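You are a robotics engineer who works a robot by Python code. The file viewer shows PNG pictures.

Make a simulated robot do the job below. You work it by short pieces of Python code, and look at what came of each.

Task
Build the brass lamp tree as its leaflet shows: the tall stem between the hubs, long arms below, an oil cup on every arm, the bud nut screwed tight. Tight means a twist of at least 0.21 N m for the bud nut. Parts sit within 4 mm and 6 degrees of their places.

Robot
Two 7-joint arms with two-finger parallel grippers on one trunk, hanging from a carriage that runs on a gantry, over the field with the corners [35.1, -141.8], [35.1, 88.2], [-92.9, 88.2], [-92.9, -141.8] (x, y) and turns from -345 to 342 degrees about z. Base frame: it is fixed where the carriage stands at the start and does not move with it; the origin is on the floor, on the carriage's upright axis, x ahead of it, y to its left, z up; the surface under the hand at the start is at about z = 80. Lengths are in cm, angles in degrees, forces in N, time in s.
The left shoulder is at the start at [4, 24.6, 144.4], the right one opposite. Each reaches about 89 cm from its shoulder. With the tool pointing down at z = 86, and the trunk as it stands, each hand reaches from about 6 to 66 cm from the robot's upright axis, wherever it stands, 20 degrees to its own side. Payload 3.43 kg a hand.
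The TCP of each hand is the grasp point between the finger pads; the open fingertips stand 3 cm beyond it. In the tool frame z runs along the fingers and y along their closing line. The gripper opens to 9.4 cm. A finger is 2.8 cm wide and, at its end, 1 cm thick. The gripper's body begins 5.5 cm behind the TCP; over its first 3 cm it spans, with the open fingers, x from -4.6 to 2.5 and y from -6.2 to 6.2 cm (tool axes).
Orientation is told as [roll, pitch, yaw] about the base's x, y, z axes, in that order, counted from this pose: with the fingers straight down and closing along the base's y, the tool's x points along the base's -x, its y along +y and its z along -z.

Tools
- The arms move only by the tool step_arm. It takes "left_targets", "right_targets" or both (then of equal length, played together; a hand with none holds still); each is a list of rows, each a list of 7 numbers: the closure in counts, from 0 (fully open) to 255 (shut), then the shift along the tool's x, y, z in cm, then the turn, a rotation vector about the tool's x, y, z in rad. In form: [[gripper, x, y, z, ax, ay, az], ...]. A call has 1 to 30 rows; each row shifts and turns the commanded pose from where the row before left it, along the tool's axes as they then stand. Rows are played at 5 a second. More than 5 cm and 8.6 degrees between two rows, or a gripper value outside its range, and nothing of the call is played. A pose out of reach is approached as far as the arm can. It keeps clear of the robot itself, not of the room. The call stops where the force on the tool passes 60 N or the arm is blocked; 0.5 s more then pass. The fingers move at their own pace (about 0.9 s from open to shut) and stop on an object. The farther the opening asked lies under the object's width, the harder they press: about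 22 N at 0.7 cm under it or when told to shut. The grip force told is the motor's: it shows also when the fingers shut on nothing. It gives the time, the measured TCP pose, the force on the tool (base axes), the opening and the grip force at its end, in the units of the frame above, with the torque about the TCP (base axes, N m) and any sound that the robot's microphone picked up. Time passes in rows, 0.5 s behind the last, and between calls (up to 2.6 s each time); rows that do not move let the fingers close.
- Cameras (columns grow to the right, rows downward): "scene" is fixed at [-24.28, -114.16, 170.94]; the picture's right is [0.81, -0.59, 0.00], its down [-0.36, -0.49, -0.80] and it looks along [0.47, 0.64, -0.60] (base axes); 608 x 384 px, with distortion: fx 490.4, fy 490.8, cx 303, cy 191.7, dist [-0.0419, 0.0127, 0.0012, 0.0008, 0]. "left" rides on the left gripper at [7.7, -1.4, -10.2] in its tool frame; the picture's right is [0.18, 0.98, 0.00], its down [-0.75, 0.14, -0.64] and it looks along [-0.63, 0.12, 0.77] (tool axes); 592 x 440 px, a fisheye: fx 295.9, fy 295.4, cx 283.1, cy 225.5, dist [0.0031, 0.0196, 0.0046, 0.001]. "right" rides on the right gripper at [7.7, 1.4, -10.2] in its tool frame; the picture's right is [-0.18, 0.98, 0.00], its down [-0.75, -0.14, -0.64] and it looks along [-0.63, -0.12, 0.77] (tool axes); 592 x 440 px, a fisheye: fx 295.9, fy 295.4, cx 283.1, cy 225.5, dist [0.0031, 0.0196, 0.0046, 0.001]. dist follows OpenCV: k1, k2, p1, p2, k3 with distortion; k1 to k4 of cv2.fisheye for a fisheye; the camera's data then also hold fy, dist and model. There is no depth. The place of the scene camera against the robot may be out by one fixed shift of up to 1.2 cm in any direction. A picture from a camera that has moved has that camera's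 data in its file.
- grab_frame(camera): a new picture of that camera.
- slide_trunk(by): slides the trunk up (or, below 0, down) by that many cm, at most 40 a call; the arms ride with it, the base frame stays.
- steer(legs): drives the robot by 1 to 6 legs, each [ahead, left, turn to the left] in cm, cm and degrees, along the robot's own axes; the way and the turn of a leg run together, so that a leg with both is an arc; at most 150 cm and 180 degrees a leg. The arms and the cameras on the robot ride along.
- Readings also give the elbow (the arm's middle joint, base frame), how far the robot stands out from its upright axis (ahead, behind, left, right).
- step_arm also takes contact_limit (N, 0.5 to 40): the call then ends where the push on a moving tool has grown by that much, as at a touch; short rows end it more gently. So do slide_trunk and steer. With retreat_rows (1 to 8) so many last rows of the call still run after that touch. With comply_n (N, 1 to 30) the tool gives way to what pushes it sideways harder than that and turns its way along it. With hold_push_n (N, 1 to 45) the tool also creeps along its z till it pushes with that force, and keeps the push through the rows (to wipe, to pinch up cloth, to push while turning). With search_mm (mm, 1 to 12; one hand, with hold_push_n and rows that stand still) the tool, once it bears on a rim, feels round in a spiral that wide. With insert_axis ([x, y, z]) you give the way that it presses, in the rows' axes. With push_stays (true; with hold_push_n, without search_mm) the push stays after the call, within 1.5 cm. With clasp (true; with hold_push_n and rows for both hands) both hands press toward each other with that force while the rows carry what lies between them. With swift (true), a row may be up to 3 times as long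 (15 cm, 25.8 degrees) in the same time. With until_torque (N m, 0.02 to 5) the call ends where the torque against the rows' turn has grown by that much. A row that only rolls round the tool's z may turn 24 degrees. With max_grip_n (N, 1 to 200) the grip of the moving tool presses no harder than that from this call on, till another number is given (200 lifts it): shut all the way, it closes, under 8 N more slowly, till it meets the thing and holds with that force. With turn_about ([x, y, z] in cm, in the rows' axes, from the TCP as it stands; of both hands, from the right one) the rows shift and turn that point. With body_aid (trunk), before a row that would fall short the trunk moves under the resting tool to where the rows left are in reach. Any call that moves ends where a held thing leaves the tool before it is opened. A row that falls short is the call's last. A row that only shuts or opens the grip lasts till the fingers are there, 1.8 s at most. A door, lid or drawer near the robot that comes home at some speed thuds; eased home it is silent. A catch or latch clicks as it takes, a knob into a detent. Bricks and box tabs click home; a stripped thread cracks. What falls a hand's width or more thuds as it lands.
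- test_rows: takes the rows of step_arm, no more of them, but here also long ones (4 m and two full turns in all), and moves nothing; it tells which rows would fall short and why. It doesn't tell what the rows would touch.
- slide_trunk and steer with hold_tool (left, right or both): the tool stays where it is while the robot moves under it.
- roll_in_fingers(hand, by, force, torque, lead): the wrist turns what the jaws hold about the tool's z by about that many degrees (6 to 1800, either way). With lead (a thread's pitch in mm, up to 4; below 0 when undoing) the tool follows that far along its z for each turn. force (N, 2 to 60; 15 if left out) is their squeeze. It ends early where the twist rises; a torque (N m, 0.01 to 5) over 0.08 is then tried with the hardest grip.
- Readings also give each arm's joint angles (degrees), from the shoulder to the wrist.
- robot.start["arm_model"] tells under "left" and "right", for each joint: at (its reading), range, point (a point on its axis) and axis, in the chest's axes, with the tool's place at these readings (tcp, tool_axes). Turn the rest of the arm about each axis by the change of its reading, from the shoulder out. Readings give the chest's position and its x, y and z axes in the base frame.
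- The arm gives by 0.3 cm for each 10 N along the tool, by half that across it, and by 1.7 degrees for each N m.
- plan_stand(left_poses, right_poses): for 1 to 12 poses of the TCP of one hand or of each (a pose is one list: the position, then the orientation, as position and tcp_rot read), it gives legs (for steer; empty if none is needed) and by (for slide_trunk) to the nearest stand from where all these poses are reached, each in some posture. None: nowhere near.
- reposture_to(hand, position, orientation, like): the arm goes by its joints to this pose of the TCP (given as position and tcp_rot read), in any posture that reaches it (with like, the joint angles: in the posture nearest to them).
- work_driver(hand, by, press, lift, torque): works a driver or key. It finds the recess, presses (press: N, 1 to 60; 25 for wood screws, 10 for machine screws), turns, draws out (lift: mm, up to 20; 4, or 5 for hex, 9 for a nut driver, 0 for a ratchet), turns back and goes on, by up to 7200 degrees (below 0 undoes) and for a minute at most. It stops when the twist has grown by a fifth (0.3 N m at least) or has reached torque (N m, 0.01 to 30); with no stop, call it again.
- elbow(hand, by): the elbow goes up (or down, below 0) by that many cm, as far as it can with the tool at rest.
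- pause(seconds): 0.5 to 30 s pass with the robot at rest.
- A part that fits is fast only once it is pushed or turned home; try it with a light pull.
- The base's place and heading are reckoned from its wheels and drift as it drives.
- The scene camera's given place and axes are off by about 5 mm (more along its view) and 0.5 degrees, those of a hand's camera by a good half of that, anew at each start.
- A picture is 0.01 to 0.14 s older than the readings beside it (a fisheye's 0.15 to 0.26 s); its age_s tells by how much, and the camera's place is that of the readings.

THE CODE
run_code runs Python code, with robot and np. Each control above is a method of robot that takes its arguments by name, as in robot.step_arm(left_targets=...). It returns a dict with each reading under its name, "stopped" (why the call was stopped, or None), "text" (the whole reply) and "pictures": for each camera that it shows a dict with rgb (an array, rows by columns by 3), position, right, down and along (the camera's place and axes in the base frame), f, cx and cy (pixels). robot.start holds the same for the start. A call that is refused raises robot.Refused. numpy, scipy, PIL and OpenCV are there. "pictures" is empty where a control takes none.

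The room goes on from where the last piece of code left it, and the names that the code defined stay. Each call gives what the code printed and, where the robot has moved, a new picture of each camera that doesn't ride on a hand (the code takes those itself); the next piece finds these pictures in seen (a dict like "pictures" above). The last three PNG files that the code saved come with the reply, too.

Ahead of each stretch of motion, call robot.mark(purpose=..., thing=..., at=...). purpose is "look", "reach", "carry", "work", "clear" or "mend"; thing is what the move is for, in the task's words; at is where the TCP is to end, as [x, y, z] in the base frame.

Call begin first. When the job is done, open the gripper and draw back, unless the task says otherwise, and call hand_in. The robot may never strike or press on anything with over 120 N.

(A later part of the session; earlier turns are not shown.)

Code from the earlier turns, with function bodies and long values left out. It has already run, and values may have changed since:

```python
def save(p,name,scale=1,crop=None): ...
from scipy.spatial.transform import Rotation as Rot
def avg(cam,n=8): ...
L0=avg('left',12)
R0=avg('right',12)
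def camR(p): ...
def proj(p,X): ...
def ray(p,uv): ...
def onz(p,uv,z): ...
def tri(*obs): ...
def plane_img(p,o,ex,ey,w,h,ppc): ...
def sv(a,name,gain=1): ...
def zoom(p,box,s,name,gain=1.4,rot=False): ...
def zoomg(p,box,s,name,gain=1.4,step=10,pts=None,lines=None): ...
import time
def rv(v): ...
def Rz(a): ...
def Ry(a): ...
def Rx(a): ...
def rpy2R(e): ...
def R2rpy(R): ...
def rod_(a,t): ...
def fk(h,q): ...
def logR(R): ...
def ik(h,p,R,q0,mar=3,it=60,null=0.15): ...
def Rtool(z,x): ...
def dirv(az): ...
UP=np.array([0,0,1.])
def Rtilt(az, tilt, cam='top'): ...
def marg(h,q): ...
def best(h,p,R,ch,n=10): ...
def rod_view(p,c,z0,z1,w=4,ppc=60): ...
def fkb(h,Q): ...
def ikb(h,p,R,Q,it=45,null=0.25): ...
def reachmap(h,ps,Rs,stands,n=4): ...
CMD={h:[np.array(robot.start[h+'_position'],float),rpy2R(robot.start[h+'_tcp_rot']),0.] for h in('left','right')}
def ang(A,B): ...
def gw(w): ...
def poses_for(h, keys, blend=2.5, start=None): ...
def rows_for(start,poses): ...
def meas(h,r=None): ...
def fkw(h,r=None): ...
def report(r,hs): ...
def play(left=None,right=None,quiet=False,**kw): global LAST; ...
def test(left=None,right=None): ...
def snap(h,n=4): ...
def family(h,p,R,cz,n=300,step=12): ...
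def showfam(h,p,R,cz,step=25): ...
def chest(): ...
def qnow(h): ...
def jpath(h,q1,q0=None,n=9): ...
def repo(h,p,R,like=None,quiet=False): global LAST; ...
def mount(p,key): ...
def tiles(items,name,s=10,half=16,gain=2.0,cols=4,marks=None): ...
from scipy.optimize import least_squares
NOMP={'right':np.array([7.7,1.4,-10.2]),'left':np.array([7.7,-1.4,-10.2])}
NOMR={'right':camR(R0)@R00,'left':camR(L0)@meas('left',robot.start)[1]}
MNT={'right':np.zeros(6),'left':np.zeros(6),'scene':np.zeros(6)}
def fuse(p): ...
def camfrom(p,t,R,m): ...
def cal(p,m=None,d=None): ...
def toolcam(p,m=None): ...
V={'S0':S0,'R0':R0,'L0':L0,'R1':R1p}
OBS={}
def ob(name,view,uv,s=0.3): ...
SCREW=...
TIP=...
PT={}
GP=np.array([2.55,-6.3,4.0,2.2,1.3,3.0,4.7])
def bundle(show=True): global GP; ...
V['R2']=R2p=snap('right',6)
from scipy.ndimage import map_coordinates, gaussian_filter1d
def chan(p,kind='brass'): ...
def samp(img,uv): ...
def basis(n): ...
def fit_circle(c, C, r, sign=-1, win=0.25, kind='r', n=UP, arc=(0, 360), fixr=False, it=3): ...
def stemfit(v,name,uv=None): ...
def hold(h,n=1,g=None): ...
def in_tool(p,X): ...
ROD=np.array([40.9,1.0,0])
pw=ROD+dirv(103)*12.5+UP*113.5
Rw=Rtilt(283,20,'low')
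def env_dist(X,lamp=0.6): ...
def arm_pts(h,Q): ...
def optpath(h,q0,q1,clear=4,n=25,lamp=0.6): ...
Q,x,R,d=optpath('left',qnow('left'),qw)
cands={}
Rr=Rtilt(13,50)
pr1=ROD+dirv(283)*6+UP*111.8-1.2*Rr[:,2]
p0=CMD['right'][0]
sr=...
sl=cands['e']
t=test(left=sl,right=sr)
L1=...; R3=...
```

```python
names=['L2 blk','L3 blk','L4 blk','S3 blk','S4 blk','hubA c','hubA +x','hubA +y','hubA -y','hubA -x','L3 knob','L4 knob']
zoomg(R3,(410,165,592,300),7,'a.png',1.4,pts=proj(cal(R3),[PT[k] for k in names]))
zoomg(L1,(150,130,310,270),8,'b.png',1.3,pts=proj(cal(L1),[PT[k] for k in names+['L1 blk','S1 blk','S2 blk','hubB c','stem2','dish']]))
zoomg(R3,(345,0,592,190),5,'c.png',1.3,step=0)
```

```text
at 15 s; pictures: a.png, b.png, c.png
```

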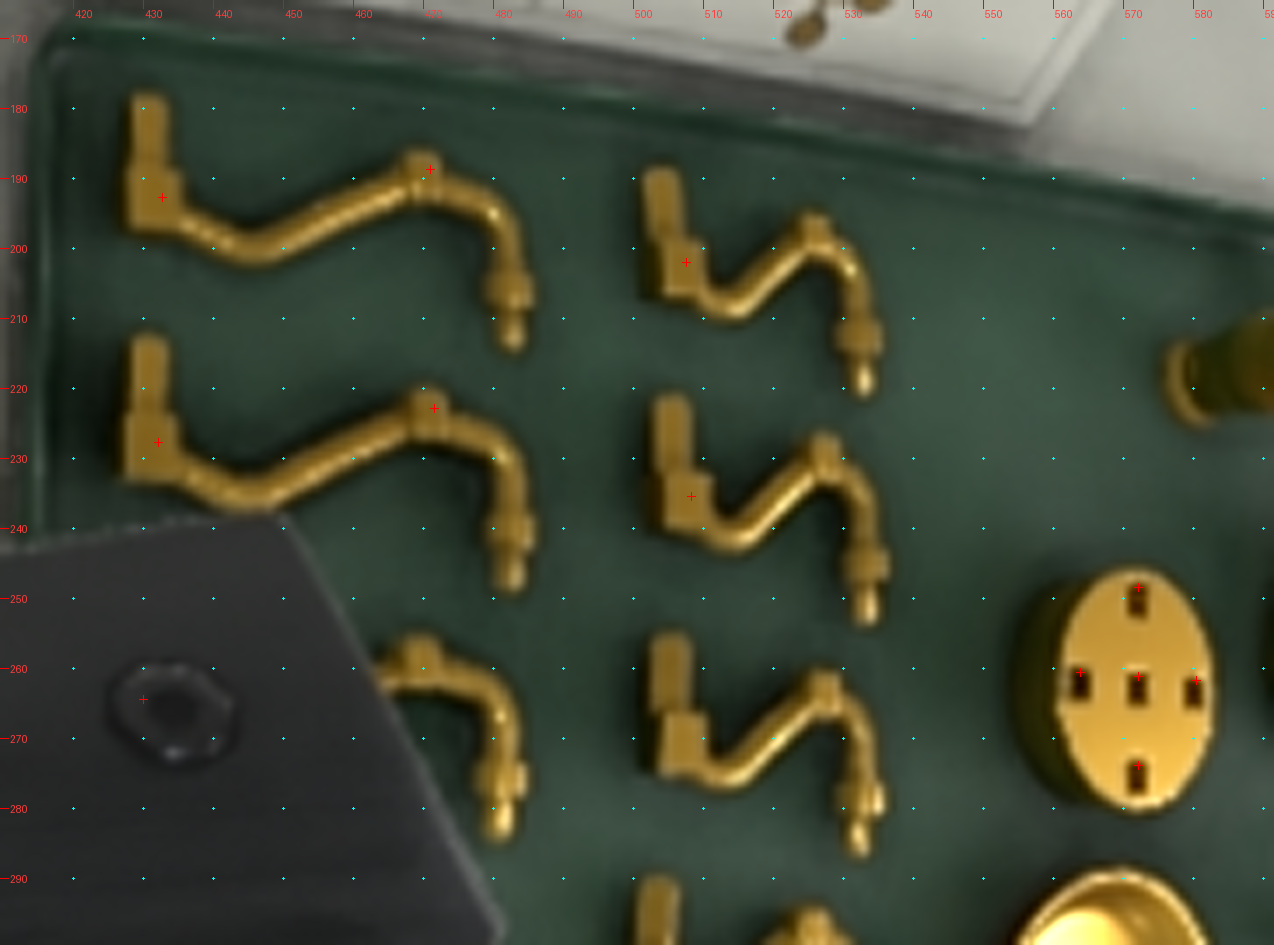

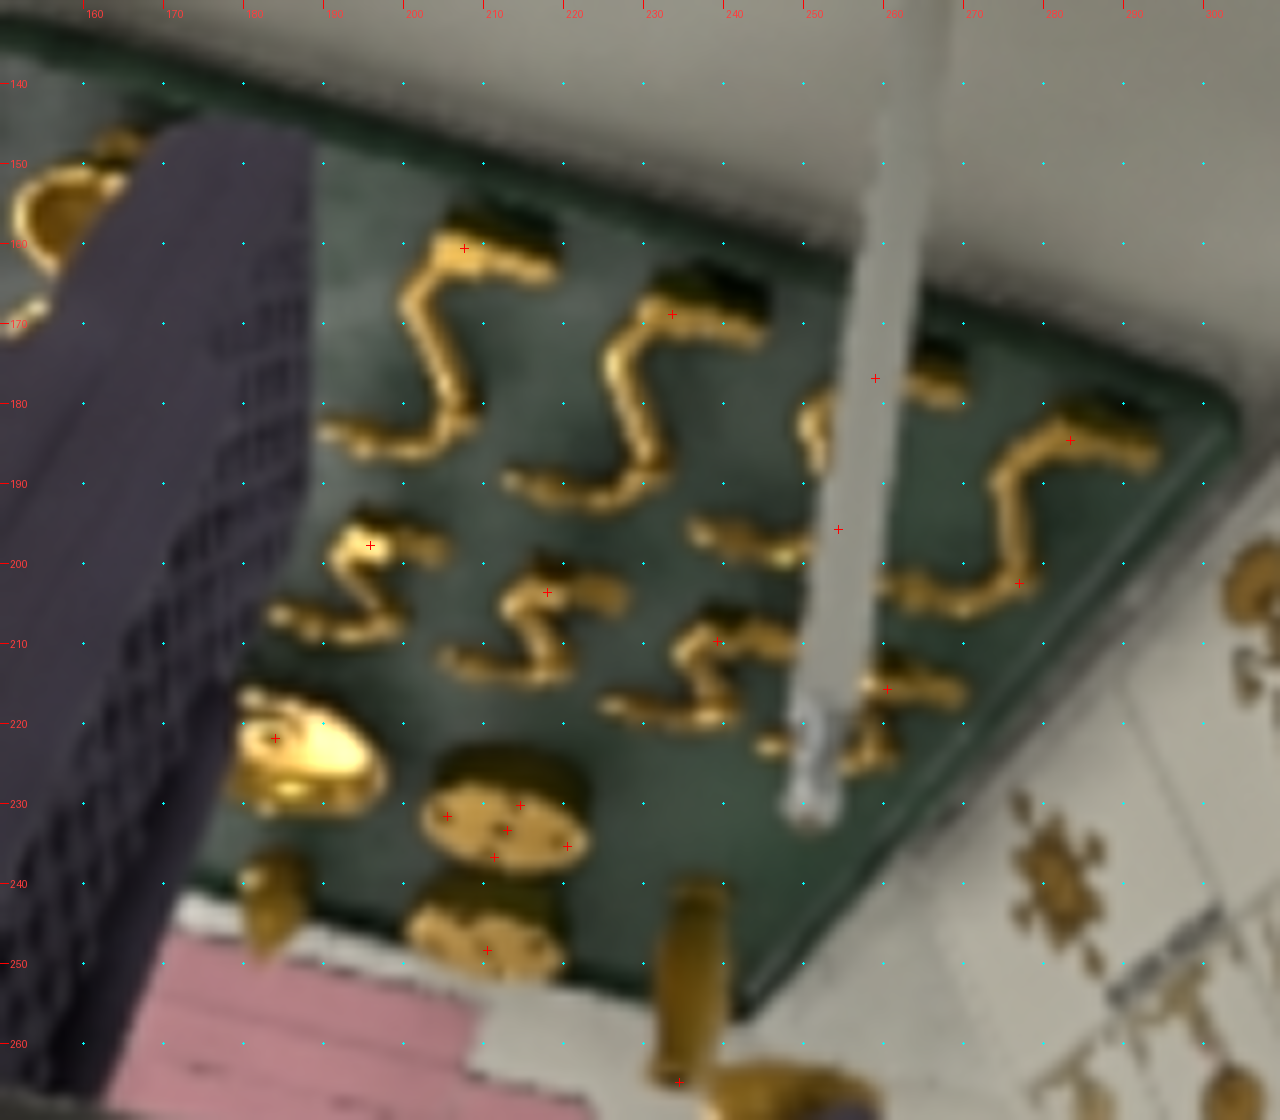

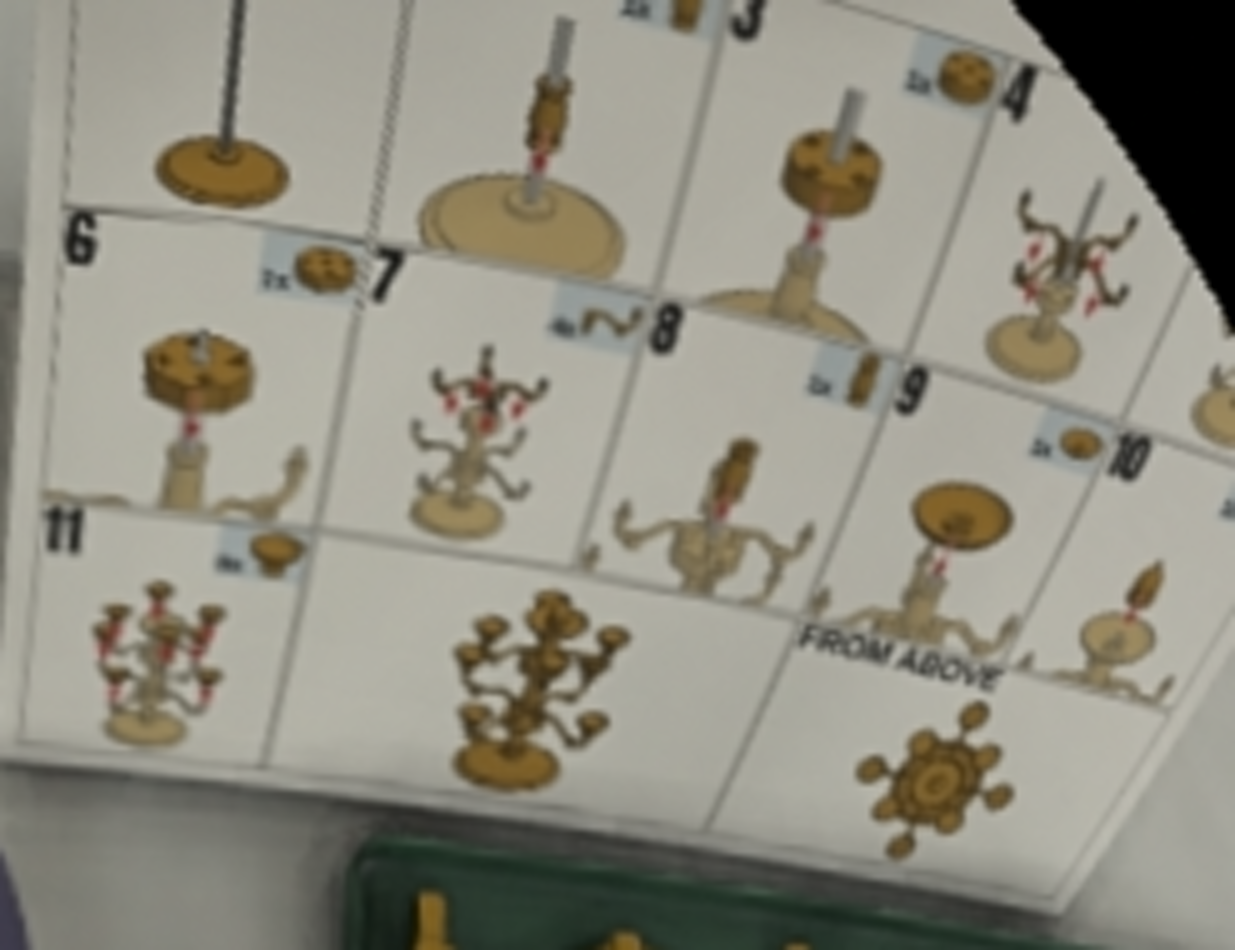

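```python
def fit_ridge(c,C,r,win=0.5,kind='r',arc=(0,360),it=3):
    img=chan(c,kind); C=np.array(C,float); th=np.radians(np.linspace(arc[0],arc[1],120,endpoint=False)); D=np.c_[np.cos(th),np.sin(th),0*th]; H,W=img.shape
    for k in range(it):
        t=np.linspace(-win,win,61); uv=proj(c,C+D[:,None]*(r+t)[None,:,None]); f=np.log(np.maximum(samp(img,uv),5)); g=gaussian_filter1d(f,0.08/(win/30),axis=1,order=2,mode='nearest')
        i=g[:,4:-4].argmax(1)+4; gm=g[np.arange(len(i)),i]; ok=(gm>0.3*np.percentile(gm,70))&(uv[...,1].min(1)>1)
        xy=D[ok,:2]*(r+t[i[ok]])[:,None]; s=least_squares(lambda x:np.hypot(*(xy-x[:2]).T)-x[2],[0,0,r],loss='cauchy',f_scale=0.03)
        C[:2]+=s.x[:2]; r=s.x[2]; win=max(win*.7,.3)
    return C,r,float(np.median(np.abs(s.fun))),int(ok.sum())
for v,uv in(('L1',(274,74)),('R0',(525,91)),('L0',(341,-6))):
    c=cal(V[v]); C=onz(c,uv,80.7); a=fit_ridge(c,C,6.1,win=.7); print(v,a); ob('base ring',v,proj(c,a[0]),0.25 if v!='L0' else 0.4)
c=cal(R3); C=np.array([*a[0][:2],81.9])
OBS['rod foot']={}
ob('rod foot','L1',(272.0,85.3),.7); ob('rod foot','R3',(276.0,253.6),.7); ob('rod foot','R0',(535,96.3),.7); ob('rod foot','S0',(254,165),.6)
ob('rod top','L1',(250.9,231.3),.4); ob('rod top','S0',(249.45,96.2),.4)
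for k,uv in {'hubA c':(572,263),'hubA +x':(572,250.4),'hubA -x':(572,275.3),'hubA +y':(563.7,262.4),'hubA -y':(580,263.4)}.items(): ob(k,'R3',uv,.35)
for k,uv in {'L4 blk':(432.5,193),'L3 blk':(432,228.3),'S4 blk':(507.3,202.7),'S3 blk':(508,236.3),'S2 blk':(507.2,270.6)}.items(): ob(k,'R3',uv,.6)
for k,uv in {'L1 blk':(206.7,161.4),'L2 blk':(232.7,169),'L4 blk':(282.5,184.7),'S1 blk':(195.3,198),'S2 blk':(217.3,203.8),'hubA c':(212.5,233.2),'hubA -x':(205,231.6),'hubA +x':(220.2,235)}.items(): ob(k,'L1',uv,.6)
SAMEXY=[('base ring','rod top'),('base ring','rod foot')]
SAMEZ=[('hubA c','hubA +x'),('hubA c','hubA -x'),('hubA c','hubA +y'),('hubA c','hubA -y'),('hubA c','hubB c'),('L1 blk','L2 blk'),('L2 blk','L3 blk'),('L3 blk','L4 blk'),('stem1','stem3')]
def fuse(p):
    h=p['hand']; Rc=camR(p).T@NOMR[h]; tc=np.array(p['position'])-Rc@NOMP[h]
    Rm=Rot.from_matrix(np.array([Rc,p['meas'][1],p['fk'][1]])).mean().as_matrix(); t=(tc+p['meas'][0]+p['fk'][0])/3
    if np.linalg.norm(t-p['cmd'][0])<0.3 and p not in (): t=0.7*t+0.3*p['cmd'][0]
    return t,Rm
from scipy.sparse import lil_matrix
def bundle(show=True):
    global GP
    names=[k for k in OBS if len(OBS[k])>1]; hv=[k for k in V if 'hand' in V[k]]; ix={k:i for i,k in enumerate(names)}
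    X0=[PT[k] if k in PT else tri(*[(cal(V[v]),o[0]) for v,o in OBS[k].items()])[0] for k in names]
    x0=np.r_[MNT['right'],MNT['left'],MNT['scene'],GP,np.concatenate([V[k].get('d',np.zeros(6)) for k in hv]),np.ravel(X0)]
    byv={v:([i for i,k in enumerate(names) if v in OBS[k]]) for v in V}
    UV={v:np.array([OBS[names[j]][v][0] for j in byv[v]]) for v in V}; SG={v:np.array([OBS[names[j]][v][1] for j in byv[v]]) for v in V}
    def un(x): return {'right':x[:6],'left':x[6:12],'scene':x[12:18]},x[18:25],dict(zip(hv,x[25:25+6*len(hv)].reshape(-1,6))),x[25+6*len(hv):].reshape(-1,3)
    def res(x,det=False):
        m,g,d,X=un(x); r=[]; D={}
        for v,p in V.items():
            i=byv[v]
            if not i: continue
            c=cal(p,m[p.get('hand','scene')],d.get(v)); e=proj(c,X[i])-UV[v]; D[v]=e; r.append((e/SG[v][:,None]).ravel())
        for h,p in(('right',R0),('left',L0)):
            c=toolcam(p,m[h]); e=proj(c,[[g[0],y,g[1]] for y in(-g[2],-g[3],g[3],g[2])])-SCREW[h]; D['screw'+h]=e; r.append(e.ravel()/0.3)
            e=proj(c,[[g[4],-g[6],g[5]],[g[4],g[6],g[5]],[-g[4],-g[6],g[5]],[-g[4],g[6],g[5]]])-TIP[h]; D['tip'+h]=e; r.append((e/np.array([.7,.7,1.5,1.5])[:,None]).ravel())
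            r.append(m[h]/[.25,.25,.25,.3,.3,.3])
        r.append(m['scene']/[.8,.8,.8,.5,.5,.5]); r.append([(g[0]-2.5)/.15,(g[4]-1.35)/.1,(g[5]-3)/.08,(g[6]-4.7)/.04])
        for v in hv: r.append(d[v]/[.05,.05,.05,.13,.13,.13])
        for a,b in SAMEXY: r.append((X[ix[a]]-X[ix[b]])[:2]/.02)
        r.append([(X[ix[a],2]-X[ix[b],2])/.02 for a,b in SAMEZ])
        return D if det else np.concatenate(r)
    s=least_squares(res,x0,loss='soft_l1',f_scale=2,max_nfev=15); m,g,d,X=un(s.x); GP=g.copy()
    C=np.sqrt(np.diag(np.linalg.inv(s.jac.T@s.jac))); mc,_,_,XC=un(C)
    for k in m: MNT[k]=m[k].copy()
    for v in hv: V[v]['d']=d[v].copy()
    for k,x in zip(names,X): PT[k]=x.copy()
    if show:
        for k in m: print(k,m[k],'+-',mc[k])
        print('gp',g,'cost',round(s.cost,1),len(s.fun)-len(s.x)); print({k:round(float(np.sqrt((e**2).mean())),2) for k,e in res(s.x,True).items()})
        for v in hv: print(v,d[v],end='; ')
        print()
        for k,x,c in zip(names,X,XC):
            if show is True or any(w in k for w in show): print(k,x,c)
def fuse(p):
    h=p['hand']; Rc=camR(p).T@NOMR[h]; tc=np.array(p['position'])-Rc@NOMP[h]
    Rm=Rot.from_matrix(np.array([Rc,p['meas'][1],p['fk'][1]])).mean().as_matrix(); t=(tc+p['meas'][0]+p['fk'][0])/3
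    if np.linalg.norm(t-p['cmd'][0])<0.3: t=0.7*t+0.3*p['cmd'][0]
    return t,Rm
for v in('R1','R2','R3','L1'): V[v].pop('fused',None)
PT.pop('rod foot')
t0=time.time(); bundle(['rod','base','stem','hubA c','hubB c','blk']); print(time.time()-t0)
```

```text
L1 (array([40.51, -0.32, 80.7 ]), np.float64(6.562896304998576), 0.02914857981696395, 76)
R0 (array([40.44, -0.06, 80.7 ]), np.float64(6.589432509548179), 0.0441573680318843, 94)
L0 (array([40.33, -0.2 , 80.7 ]), np.float64(6.62400129150157), 0.019412868720890764, 55)
right [-0.26  0.06 -0.06 -0.05 -0.41 -0.15] +- [0.06 0.03 0.1  0.07 0.11 0.08]
left [ 0.23  0.04  0.26 -0.05 -0.19 -0.24] +- [0.07 0.03 0.1  0.07 0.12 0.1 ]
scene [-0.63 -0.52  0.02  0.04 -0.08 -0.2 ] +- [0.42 0.33 0.49 0.17 0.23 0.12]
gp [ 2.42 -6.34  3.91  2.14  1.34  2.97  4.73] cost 29.0 149
{'S0': 0.16, 'R0': 0.17, 'L0': 0.15, 'R1': 0.11, 'R2': 0.03, 'R3': 0.22, 'L1': 0.28, 'screwright': 0.08, 'tipright': 0.39, 'screwleft': 0.15, 'tipleft': 0.49}
R0 [ 0.01  0.02 -0.03 -0.01 -0.    0.16]; L0 [ 0.01  0.    0.    0.01 -0.02 -0.09]; R1 [-0.05  0.03  0.    0.36  0.05 -0.34]; R2 [ 0.03 -0.06  0.03 -0.01  0.02  0.04]; R3 [ 0.   -0.01 -0.01 -0.04 -0.01  0.24]; L1 [-0.    0.01  0.    0.01 -0.    0.09]; 
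hubA c [ 42.83 -51.77  82.26] [0.07 0.05 0.13]
hubB c [ 44.17 -62.18  82.26] [0.09 0.08 0.13]
stem1 [ 51.33 -50.28  85.27] [0.07 0.04 0.13]
rod foot [40.45 -0.18 83.11] [0.06 0.06 0.15]
stem2 [ 51.33 -56.27  88.23] [0.08 0.05 0.13]
stem3 [ 53.19 -62.68  85.27] [0.09 0.07 0.13]
L1 blk [ 35.41 -23.12  81.37] [0.07 0.07 0.12]
L2 blk [ 40.97 -23.14  81.37] [0.07 0.07 0.12]
L3 blk [ 46.57 -23.16  81.37] [0.06 0.06 0.11]
L4 blk [ 52.11 -23.19  81.37] [0.07 0.07 0.12]
S1 blk [ 35.37 -37.35  81.47] [0.08 0.07 0.18]
S2 blk [ 40.92 -37.3   81.44] [0.08 0.07 0.16]
S3 blk [ 46.47 -37.33  81.38] [0.08 0.07 0.15]
S4 blk [ 52.06 -37.37  81.4 ] [0.08 0.06 0.13]
base ring [40.45 -0.18 80.95] [0.05 0.06 0.11]
rod top [ 40.46  -0.18 107.03] [0.05 0.06 0.09]
1.4818191528320312
at 15 s; pictures: none, as the robot has not moved
```

```python
def circ(C,r,n=UP,a=(0,360),k=73):
    e1,e2,n=basis(n); th=np.radians(np.linspace(*a,k)); return np.array(C)+r*(np.cos(th)[:,None]*e1+np.sin(th)[:,None]*e2)
def pose_of(p):
    cal(p); t,R=p['fused']; d=p.get('d',np.zeros(6)); return t+d[:3],rv(np.radians(d[3:]))@R
def to_world(p,x): t,R=pose_of(p); return t+R@np.array(x)
for v,n in(('R1','stem1'),('R1','stem2'),('R2','stem1'),('R2','stem2')): stemfit(v,n)
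# bottom flange on the tray, as a reference
c=cal(R2p); print('bottom R2',fit_circle(c,PT['stem1']-[0,0,5],1.2,-1,arc=(150,215),fixr=True,win=.2))
c=cal(R3); T=to_world(R3,in_tool(R2p,PT['stem1'])); T=onz(c,(274.5,182.7),T[2])
a=fit_circle(c,T,1.2,-1,kind='brass'); b=fit_circle(c,a[0],0.6,1); print(a,b,in_tool(R3,b[0]))
B=b[0]-[0,0,5]
zoomg(R3,(235,145,320,270),9,'a.png',1.3,step=0,lines=[proj(c,circ(B,1.2)),proj(c,circ(b[0],1.2))])
c=cal(R2p); zoomg(R2p,(235,145,320,270),9,'b.png',1.8,step=0,lines=[proj(c,circ(PT['stem1']-[0,0,5],1.2)),proj(c,circ(PT['stem1'],1.2))])
c=cal(L1); zoomg(L1,(225,200,285,290),11,'c.png',1.3,step=0,lines=[proj(c,circ(B,1.2)),proj(c,circ(PT['rod top'],.3))])
```

```text
R1 stem1 (array([ 51.33, -50.28,  85.27]), np.float64(1.2104283996528349), 0.012477730466737169, 72) (array([ 51.32, -50.28,  85.27]), np.float64(0.6020095454514858), 0.01004677788795183, 72)
R1 stem2 (array([ 51.34, -56.27,  88.23]), np.float64(1.2067547939655354), 0.007780190727774028, 48) (array([ 51.34, -56.28,  88.23]), np.float64(0.6005682583320402), 0.007711160001618533, 72)
R2 stem1 (array([ 51.33, -50.28,  85.27]), np.float64(1.2007353564520524), 0.004323811502029984, 72) (array([ 51.33, -50.28,  85.27]), np.float64(0.6082123201136096), 0.003782531639630382, 72)
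R2 stem2 (array([ 51.33, -56.27,  88.23]), np.float64(1.1959534282678106), 0.002884814321526541, 57) (array([ 51.33, -56.27,  88.23]), np.float64(0.6095899746206435), 0.002150885583602158, 72)
bottom R2 (array([ 51.41, -50.47,  80.27]), 1.2, 0.02755454963524917, 69)
(array([ 41.95,  -4.92, 113.63]), np.float64(1.1915405403287382), 0.004488729844119188, 63) (array([ 41.96,  -4.93, 113.63]), np.float64(0.6080695481431718), 0.003915690734533683, 61) [ 1.33 -0.02 -0.21]
at 15 s; pictures: a.png, b.png, c.png
```

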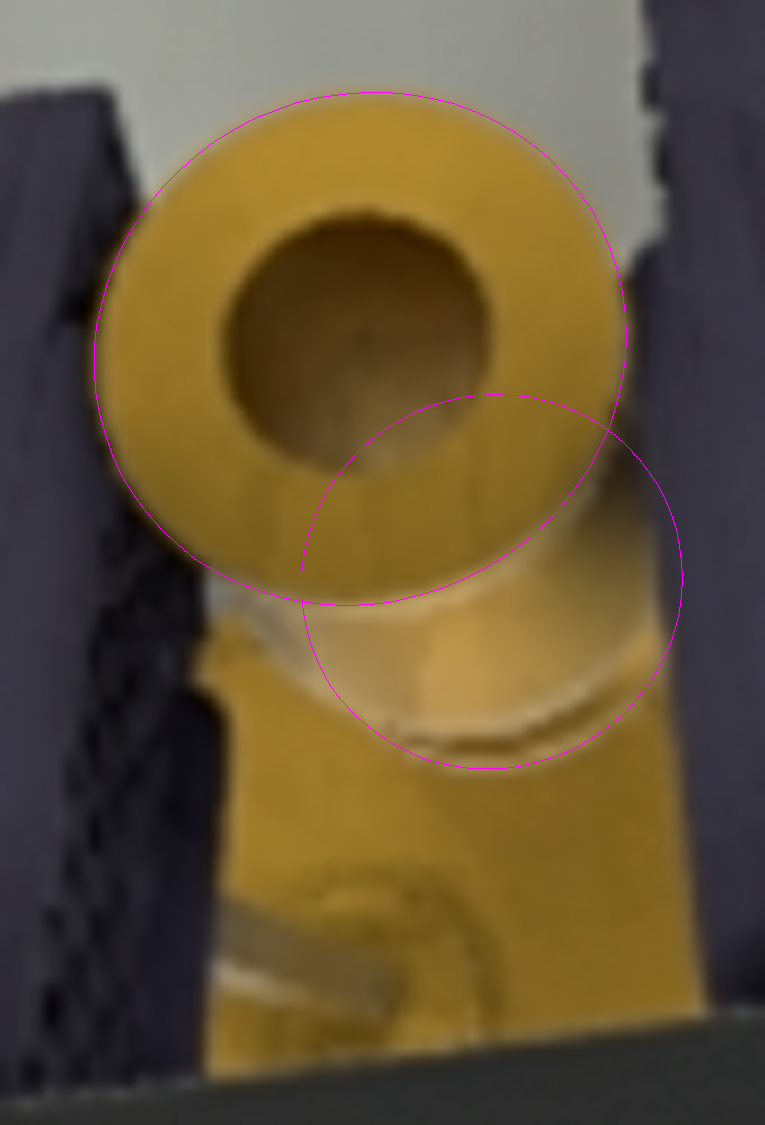

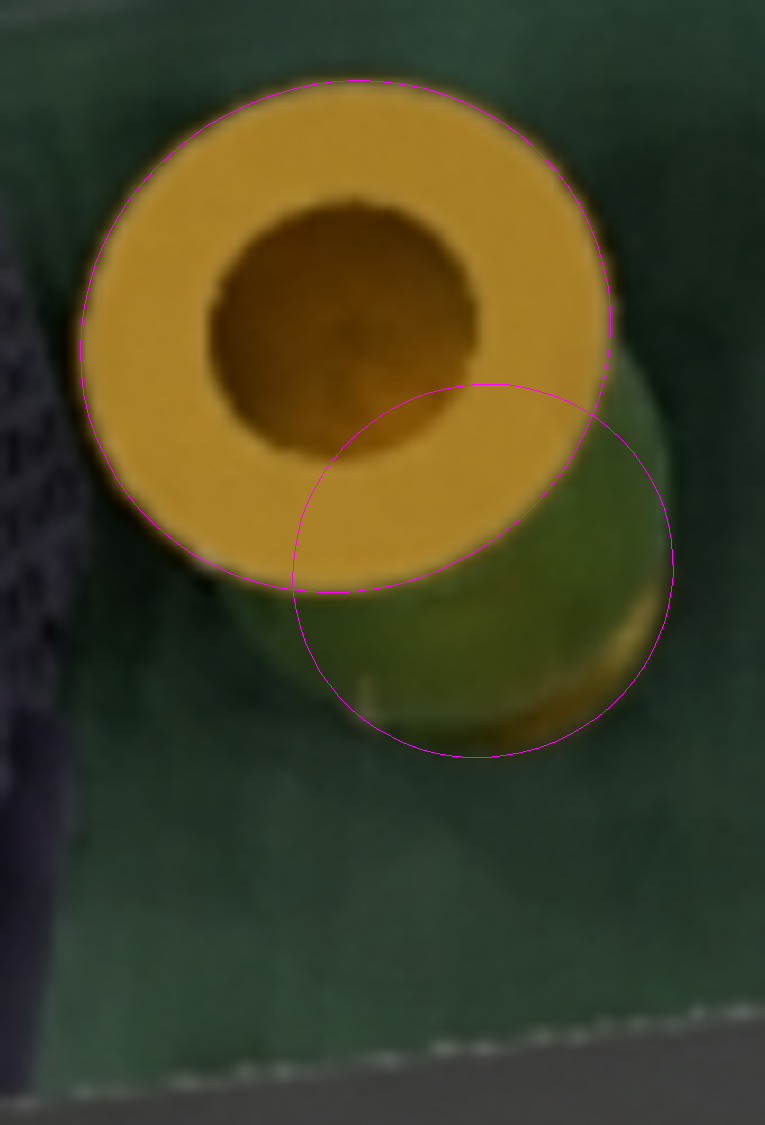

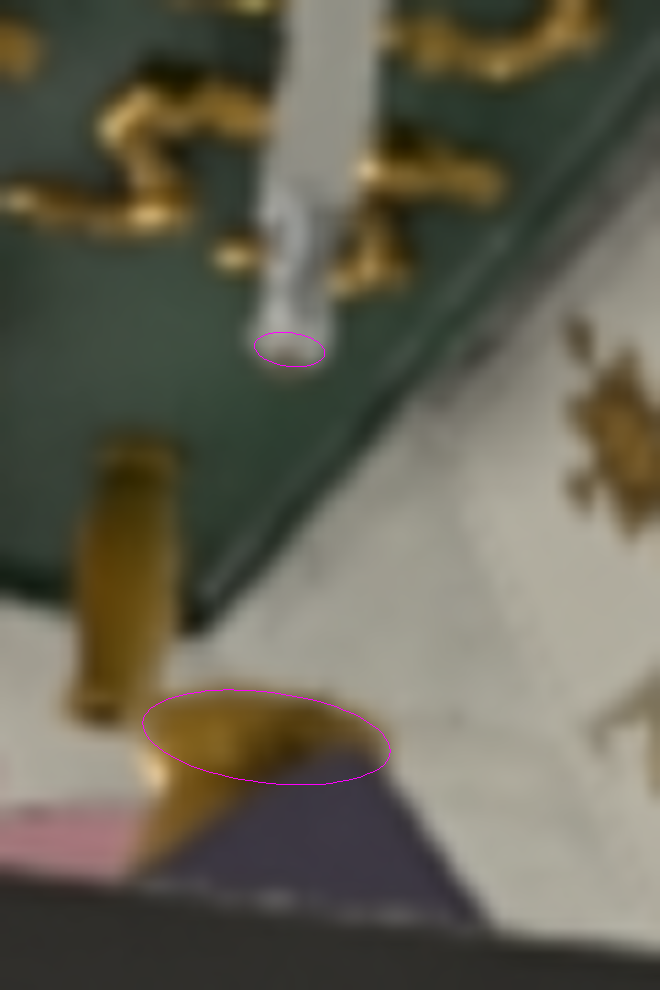

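```python
ROD=np.array([40.45,-0.18,0]); stemT=in_tool(R3,b[0])
def mv(h,d,v=2.5,g=None,blend=2,R=None,**kw):
    return play(**{h:poses_for(h,[(CMD[h][0]+np.array(d),R,g,v)],blend=blend)},**kw)
p0=CMD['right'][0]; d=np.array([ROD[0]-B[0],ROD[1]-B[1],0])
robot.mark(purpose='carry',thing='short stem',at=[39.8,-0.3,87.0])
r=play(right=poses_for('right',[(p0+d+[0,0,-0.3],None,None,1.8),(p0+d+[0,0,-1.2],None,None,0.8)],blend=2))
R4=snap('right',6); L2=snap('left',6); L2['fused']=L1['fused']; L2['d']=L1['d']; R4['d']=R3['d']
def rod_lines(c,yaw=13,z0=83.1,z1=105.3):
    out=[]
    for k in range(4):
        q=ROD+dirv(yaw+45+90*k)*0.566; out.append(proj(c,[q+UP*z for z in np.linspace(z0,z1,20)]))
    return out
T=to_world(R4,stemT); B=T-[0,0,5]; print(T)
c=cal(R4); zoomg(R4,(235,145,320,270),9,'a.png',1.3,step=0,lines=[proj(c,circ(B,1.2)),proj(c,circ(T,1.2))]+rod_lines(c,z1=98))
c=cal(L2); zoomg(L2,(225,200,285,290),11,'b.png',1.3,step=0,lines=[proj(c,circ(B,1.2)),proj(c,circ(PT['rod top'],.3))])
```

```text
t 16.8 stopped: None chest [-0.08, 0.03, 144.34] []
right cmd [ 39.85  -0.31 111.37] meas-cmd [ 0.01  0.05 -0.03] [ 0.02 -0.1   0.1 ] fk-cmd [-0.06  0.08 -0.09] [0.01 0.06 0.12]
   F [-0.2, -0.5, -0.8] T [-0.01, 0.0, 0.01] w 2.78 fg 21.4 q [  56   31 -102  127   13  -86 -101]
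[ 40.54  -0.12 112.48]
at 17 s; pictures: scene, a.png, b.png
```

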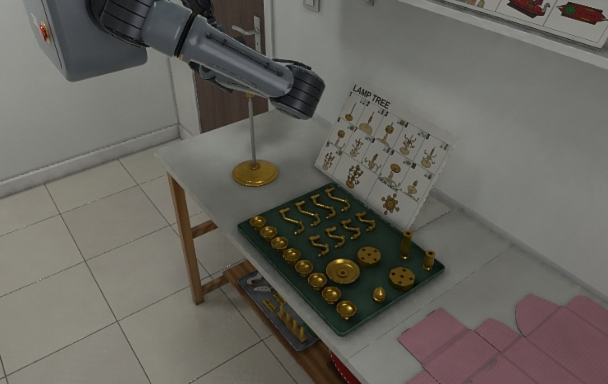

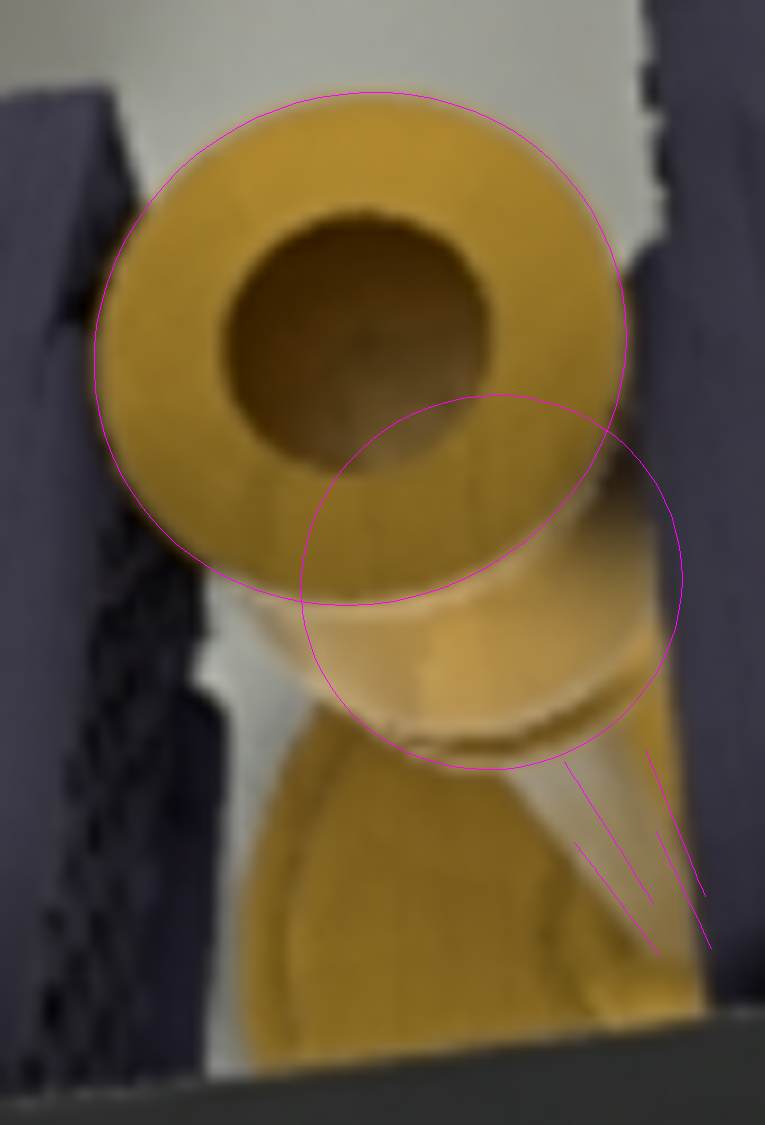

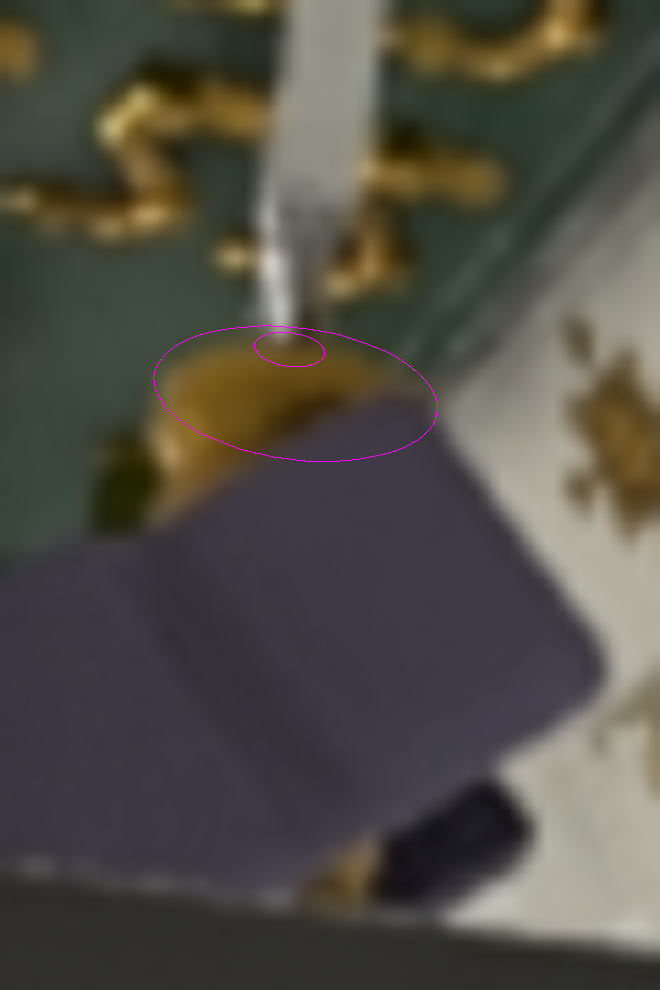

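```python
p0=CMD['right'][0]
r=play(right=poses_for('right',[(p0+[0,0,-1.7],None,None,0.4),(p0+[0,0,-3.0],None,None,0.14)],blend=1),contact_limit=3)
R5=snap('right',4); L3=snap('left',4); L3['fused']=L1['fused']; L3['d']=L1['d']; R5['d']=R3['d']
T=to_world(R5,stemT); B=T-[0,0,5]; print(T)
c=cal(R5); zoomg(R5,(235,145,320,270),7,'a.png',1.3,step=0,lines=[proj(c,circ(B,1.2)),proj(c,circ(T,1.2))]+rod_lines(c,z1=95))
c=cal(L3); zoomg(L3,(225,170,285,260),9,'b.png',1.3,step=0,lines=[proj(c,circ(B,1.2)),proj(c,circ(PT['rod top'],.3))])
```

```text
t 20.2 stopped: None chest [-0.09, 0.04, 144.34] []
right cmd [ 39.85  -0.31 108.37] meas-cmd [ 0.06  0.05 -0.03] [0.04 0.11 0.08] fk-cmd [-0.12  0.04 -0.13] [0.02 0.13 0.08]
   F [0.2, 0.4, -1.1] T [-0.02, -0.01, -0.01] w 2.78 fg 21.7 q [  61   29 -110  124   14  -83  -95]
[ 40.52  -0.13 109.47]
at 20 s; pictures: scene, a.png, b.png
```

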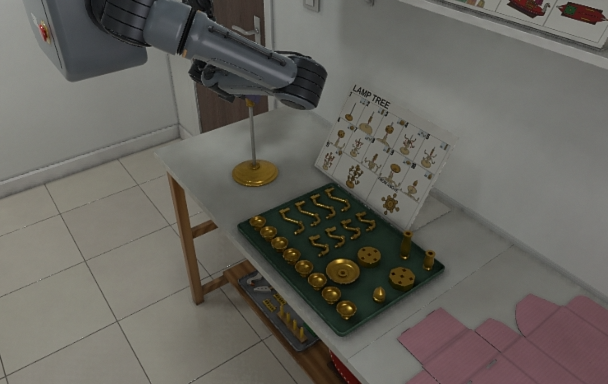

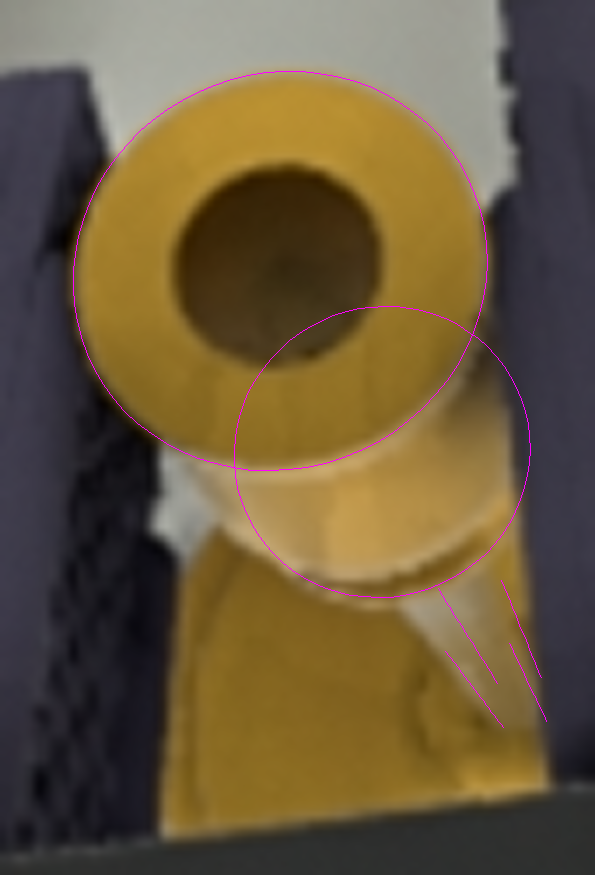

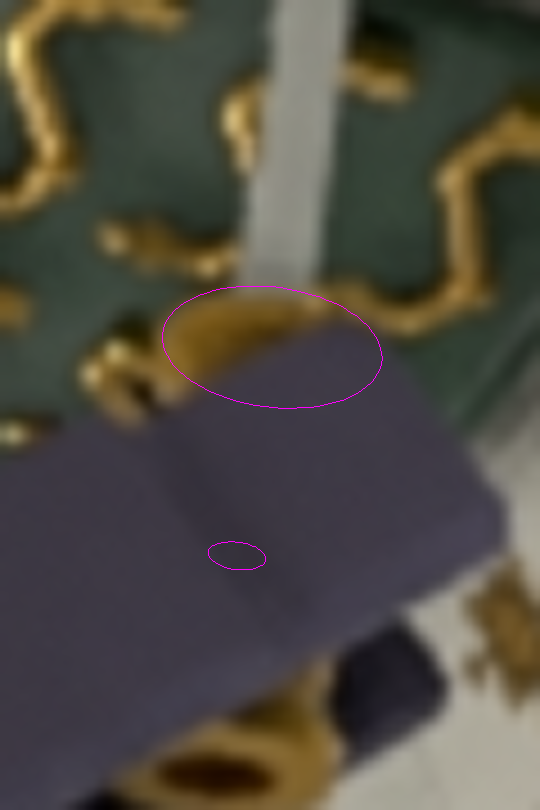

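```python
p0=CMD['right'][0]
r=play(right=poses_for('right',[(p0+[0,0,-7.0],None,None,0.5)],blend=1),contact_limit=4)
R6=snap('right',10); R6['d']=R3['d']
T=to_world(R6,stemT); print(T)
c=cal(R6); zoomg(R6,(200,100,320,240),8,'a.png',1.3,step=10,lines=[proj(c,circ(PT['rod top'],.3))])
sv(plane_img(c,ROD+[1.5,1.5,105.3],(0,-1,0),(-1,0,0),3,3,250),'b.png',1.4)
```

```text
t 23.6 stopped: None chest [-0.12, -0.07, 144.55] []
right cmd [ 39.85  -0.31 101.37] meas-cmd [ 0.    0.03 -0.07] [0.1  0.13 0.25] fk-cmd [-0.16 -0.04  0.02] [0.04 0.04 0.04]
   F [0.0, 0.5, -0.9] T [-0.01, -0.02, 0.02] w 2.78 fg 22.0 q [  65   22 -125  114   22  -78  -88]
[ 40.49  -0.16 102.5 ]
at 24 s; pictures: scene, a.png, b.png
```

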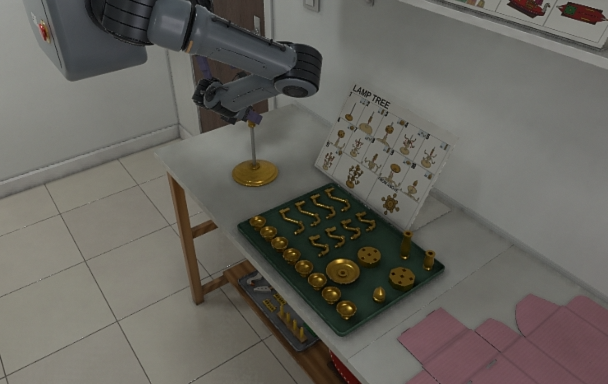

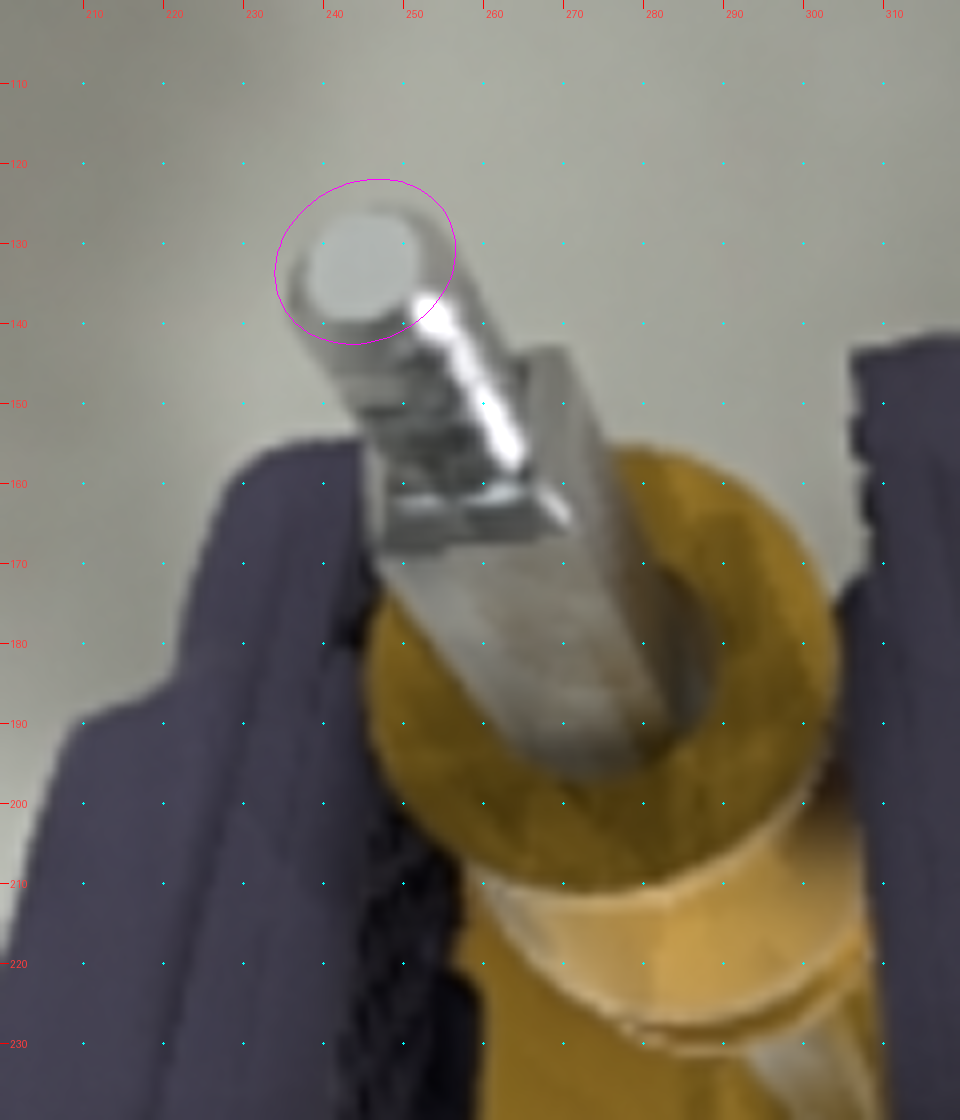

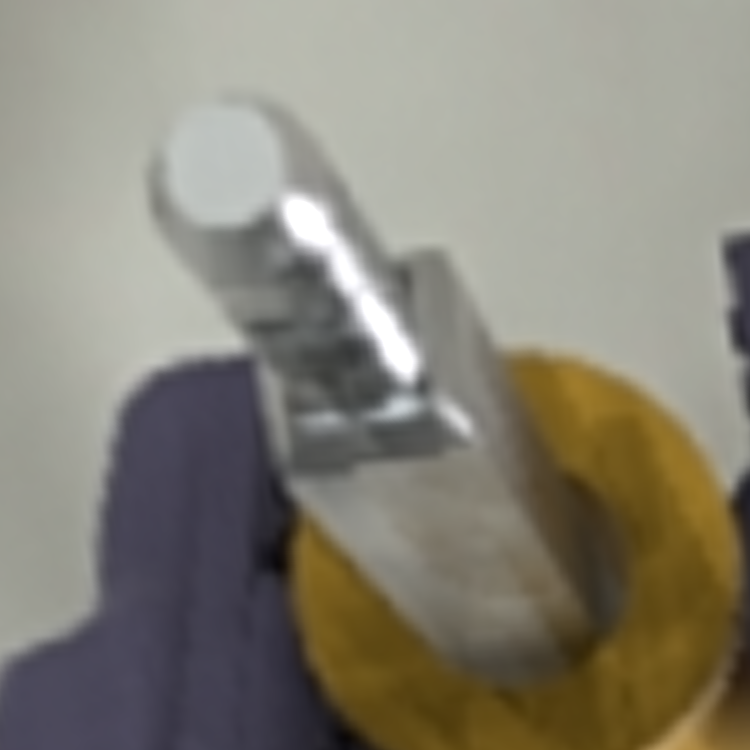

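```python
img=chan(R6,'lum'); c=cal(R6)
def line_edge(c,img,A,B,nrm,win=0.12,sign=None,k=30):
    t=np.linspace(-win,win,49); X=A+(B-A)*np.linspace(0,1,k)[:,None]; f=samp(img,proj(c,X[:,None]+t[None,:,None]*nrm)); g=np.gradient(f,axis=1)
    g=np.abs(g) if sign is None else sign*g
    i=g.argmax(1); w=np.clip(g-0.6*g.max(1)[:,None],0,None)*(abs(np.arange(49)[None]-i[:,None])<10); return X+((w*t).sum(1)/(w.sum(1)+1e-9))[:,None]*nrm,g.max(1)
C0=ROD+UP*105.3; e1=dirv(9.5); e2=dirv(99.5)
E,g=line_edge(c,img,C0-.37*e1+.3*e2,C0-.37*e1-.22*e2,e1,sign=-1); k=np.polyfit((E-C0)@e2,(E-C0)@e1,1); print('near edge yaw',9.5-np.degrees(np.arctan(k[0])),k[1],((E-C0)@e1).round(3))
a=plane_img(c,C0+[.8,.8,0],(0,-1,0),(-1,0,0),1.8,1.8,500); a=(a-a.mean())*2.5+128; sv(a,'a.png')
p0=CMD['right'][0]
ps=[(p0+[0,0,-z],CMD['right'][1],255) for z in list(np.linspace(1.5,13.5,9))+list(13.5+0.13*np.arange(1,12))]
r=play(right=ps,contact_limit=4)
```

```text
near edge yaw 10.404886530318773 -0.35377211272639 [-0.36 -0.36 -0.37 -0.37 -0.37 -0.37 -0.37 -0.37 -0.36 -0.34 -0.34 -0.34 -0.34 -0.34 -0.34 -0.34 -0.34 -0.34 -0.35 -0.35 -0.35 -0.35 -0.35 -0.36 -0.36 -0.36
 -0.36 -0.36 -0.36 -0.35]
!! time: 31.5
left_position: [38.16, 13.08, 113.55]
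left_tcp_rot: [0.0, -20.0, -76.6]
left_ft_force: [0.4, 0.0, 0.4]
left_ft_torque: [0.01, -0.02, 0.04]
left_grip_width: 9.4
left_finger_force: 0.1
left_joint angles: [64.0, 49.5, -70.6, 125.9, -78.5, -12.5, 83.4]
left_elbow: [26.41, 48.49, 134.85]
right_position: [39.86, -0.16, 86.91]
right_tcp_rot: [-0.2, 49.9, -166.9]
right_ft_force: [-0.3, 0.1, 0.3]
right_ft_torque: [0.02, 0.0, 0.02]
right_grip_width: 2.78
right_finger_force: 22.1
right_joint angles: [55.1, 11.4, -135.6, 87.2, 27.1, -65.4, -79.8]
right_elbow: [30.27, -28.98, 123.25]
right joints allow a turn about the tool's z of: [330.0, -130.0]
trunk travel left (down, up): [-59.8, 18.3]
robot x, y, heading: [-0.12, -0.23, -0.2]
stands out: [44.5, 9.4, 56.0, 37.0]
chest position: [-0.11, -0.07, 144.54]
chest axes: [[1.0, 0.0, 0.0], [0.0, 1.0, 0.0], [0.0, 0.0, 1.0]]
stopped in row 19 (right hand): the force on the tool changed by as much as was asked; the commanded pose now lies on the row's line, as far along as the tool got
t 31.5 stopped: stopped in row 19 (right hand): the force on the tool changed by as much as was asked; the commanded pose now lies on the row's line, as far along as the tool got chest [-0.11, -0.07, 144.54] []
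right cmd [39.85 -0.31 86.44] meas-cmd [0.01 0.15 0.47] [0.1  0.13 0.25] fk-cmd [-0.09 -0.06  0.51] [-0.03 -0.01  0.08]
   F [-0.3, 0.1, 0.3] T [0.02, 0.0, 0.02] w 2.78 fg 22.1 q [  55   11 -136   87   27  -65  -80]
at 31 s; pictures: scene, a.png
```

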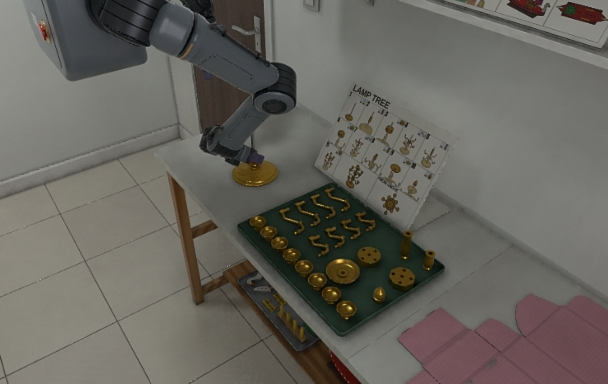

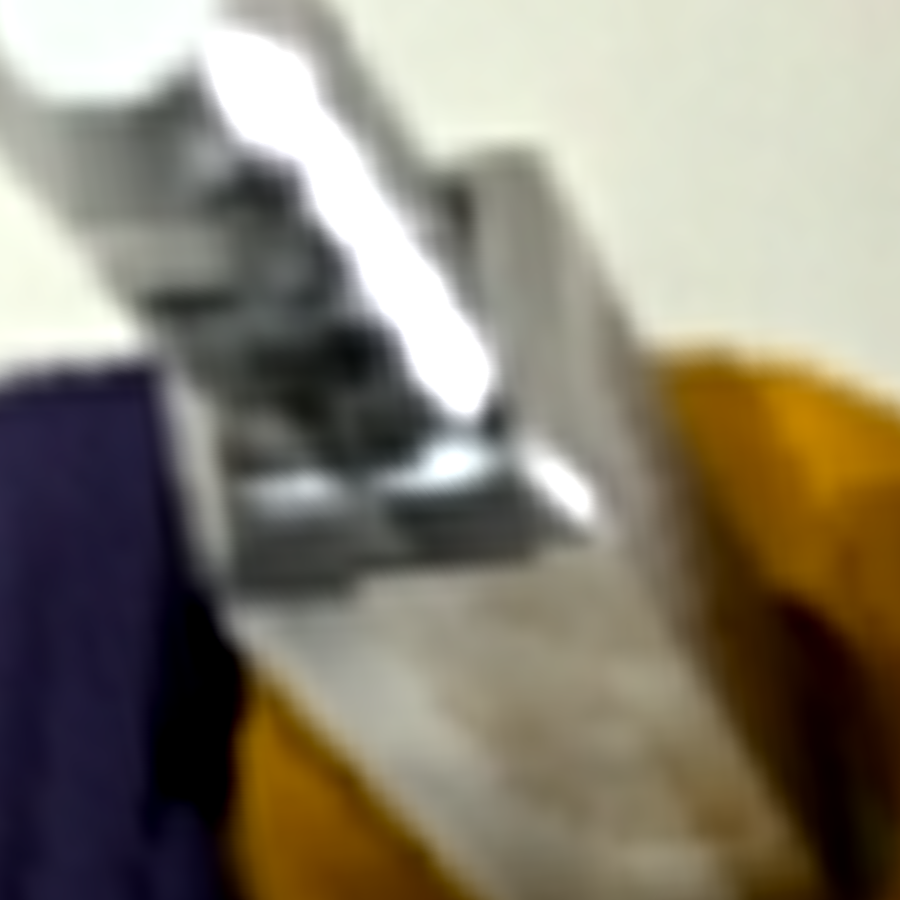

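```python
def sync(h,axes=(2,),r=None):
    p=(meas(h,r)[0]*1.2+fkw(h,r)[0]*0.8)/2
    for a in axes: CMD[h][0][a]=p[a]
sync('right')
R7=snap('right',8); R7['d']=R3['d']; L4=snap('left',6); L4['fused']=L1['fused']; L4['d']=L1['d']
c=cal(R7); T=to_world(R7,stemT); a=fit_circle(c,T,1.2,-1,kind='brass'); print(T,a)
zoomg(R7,(100,0,360,260),4,'a.png',1.3,step=20,lines=[l for l in rod_lines(c,10,88,96)])
c=cal(L4); zoomg(L4,(200,20,340,250),5,'b.png',1.3,step=0,lines=[proj(c,circ(ROD+UP*88,1.2)),proj(c,circ(PT['rod top'],.3)),proj(c,circ(PT['base ring'],6.55))])
```

```text
[40.52 -0.12 88.09] (array([40.51, -0.14, 88.09]), np.float64(1.2063137054677038), 0.00849682499563742, 28)
at 31 s; pictures: a.png, b.png
```

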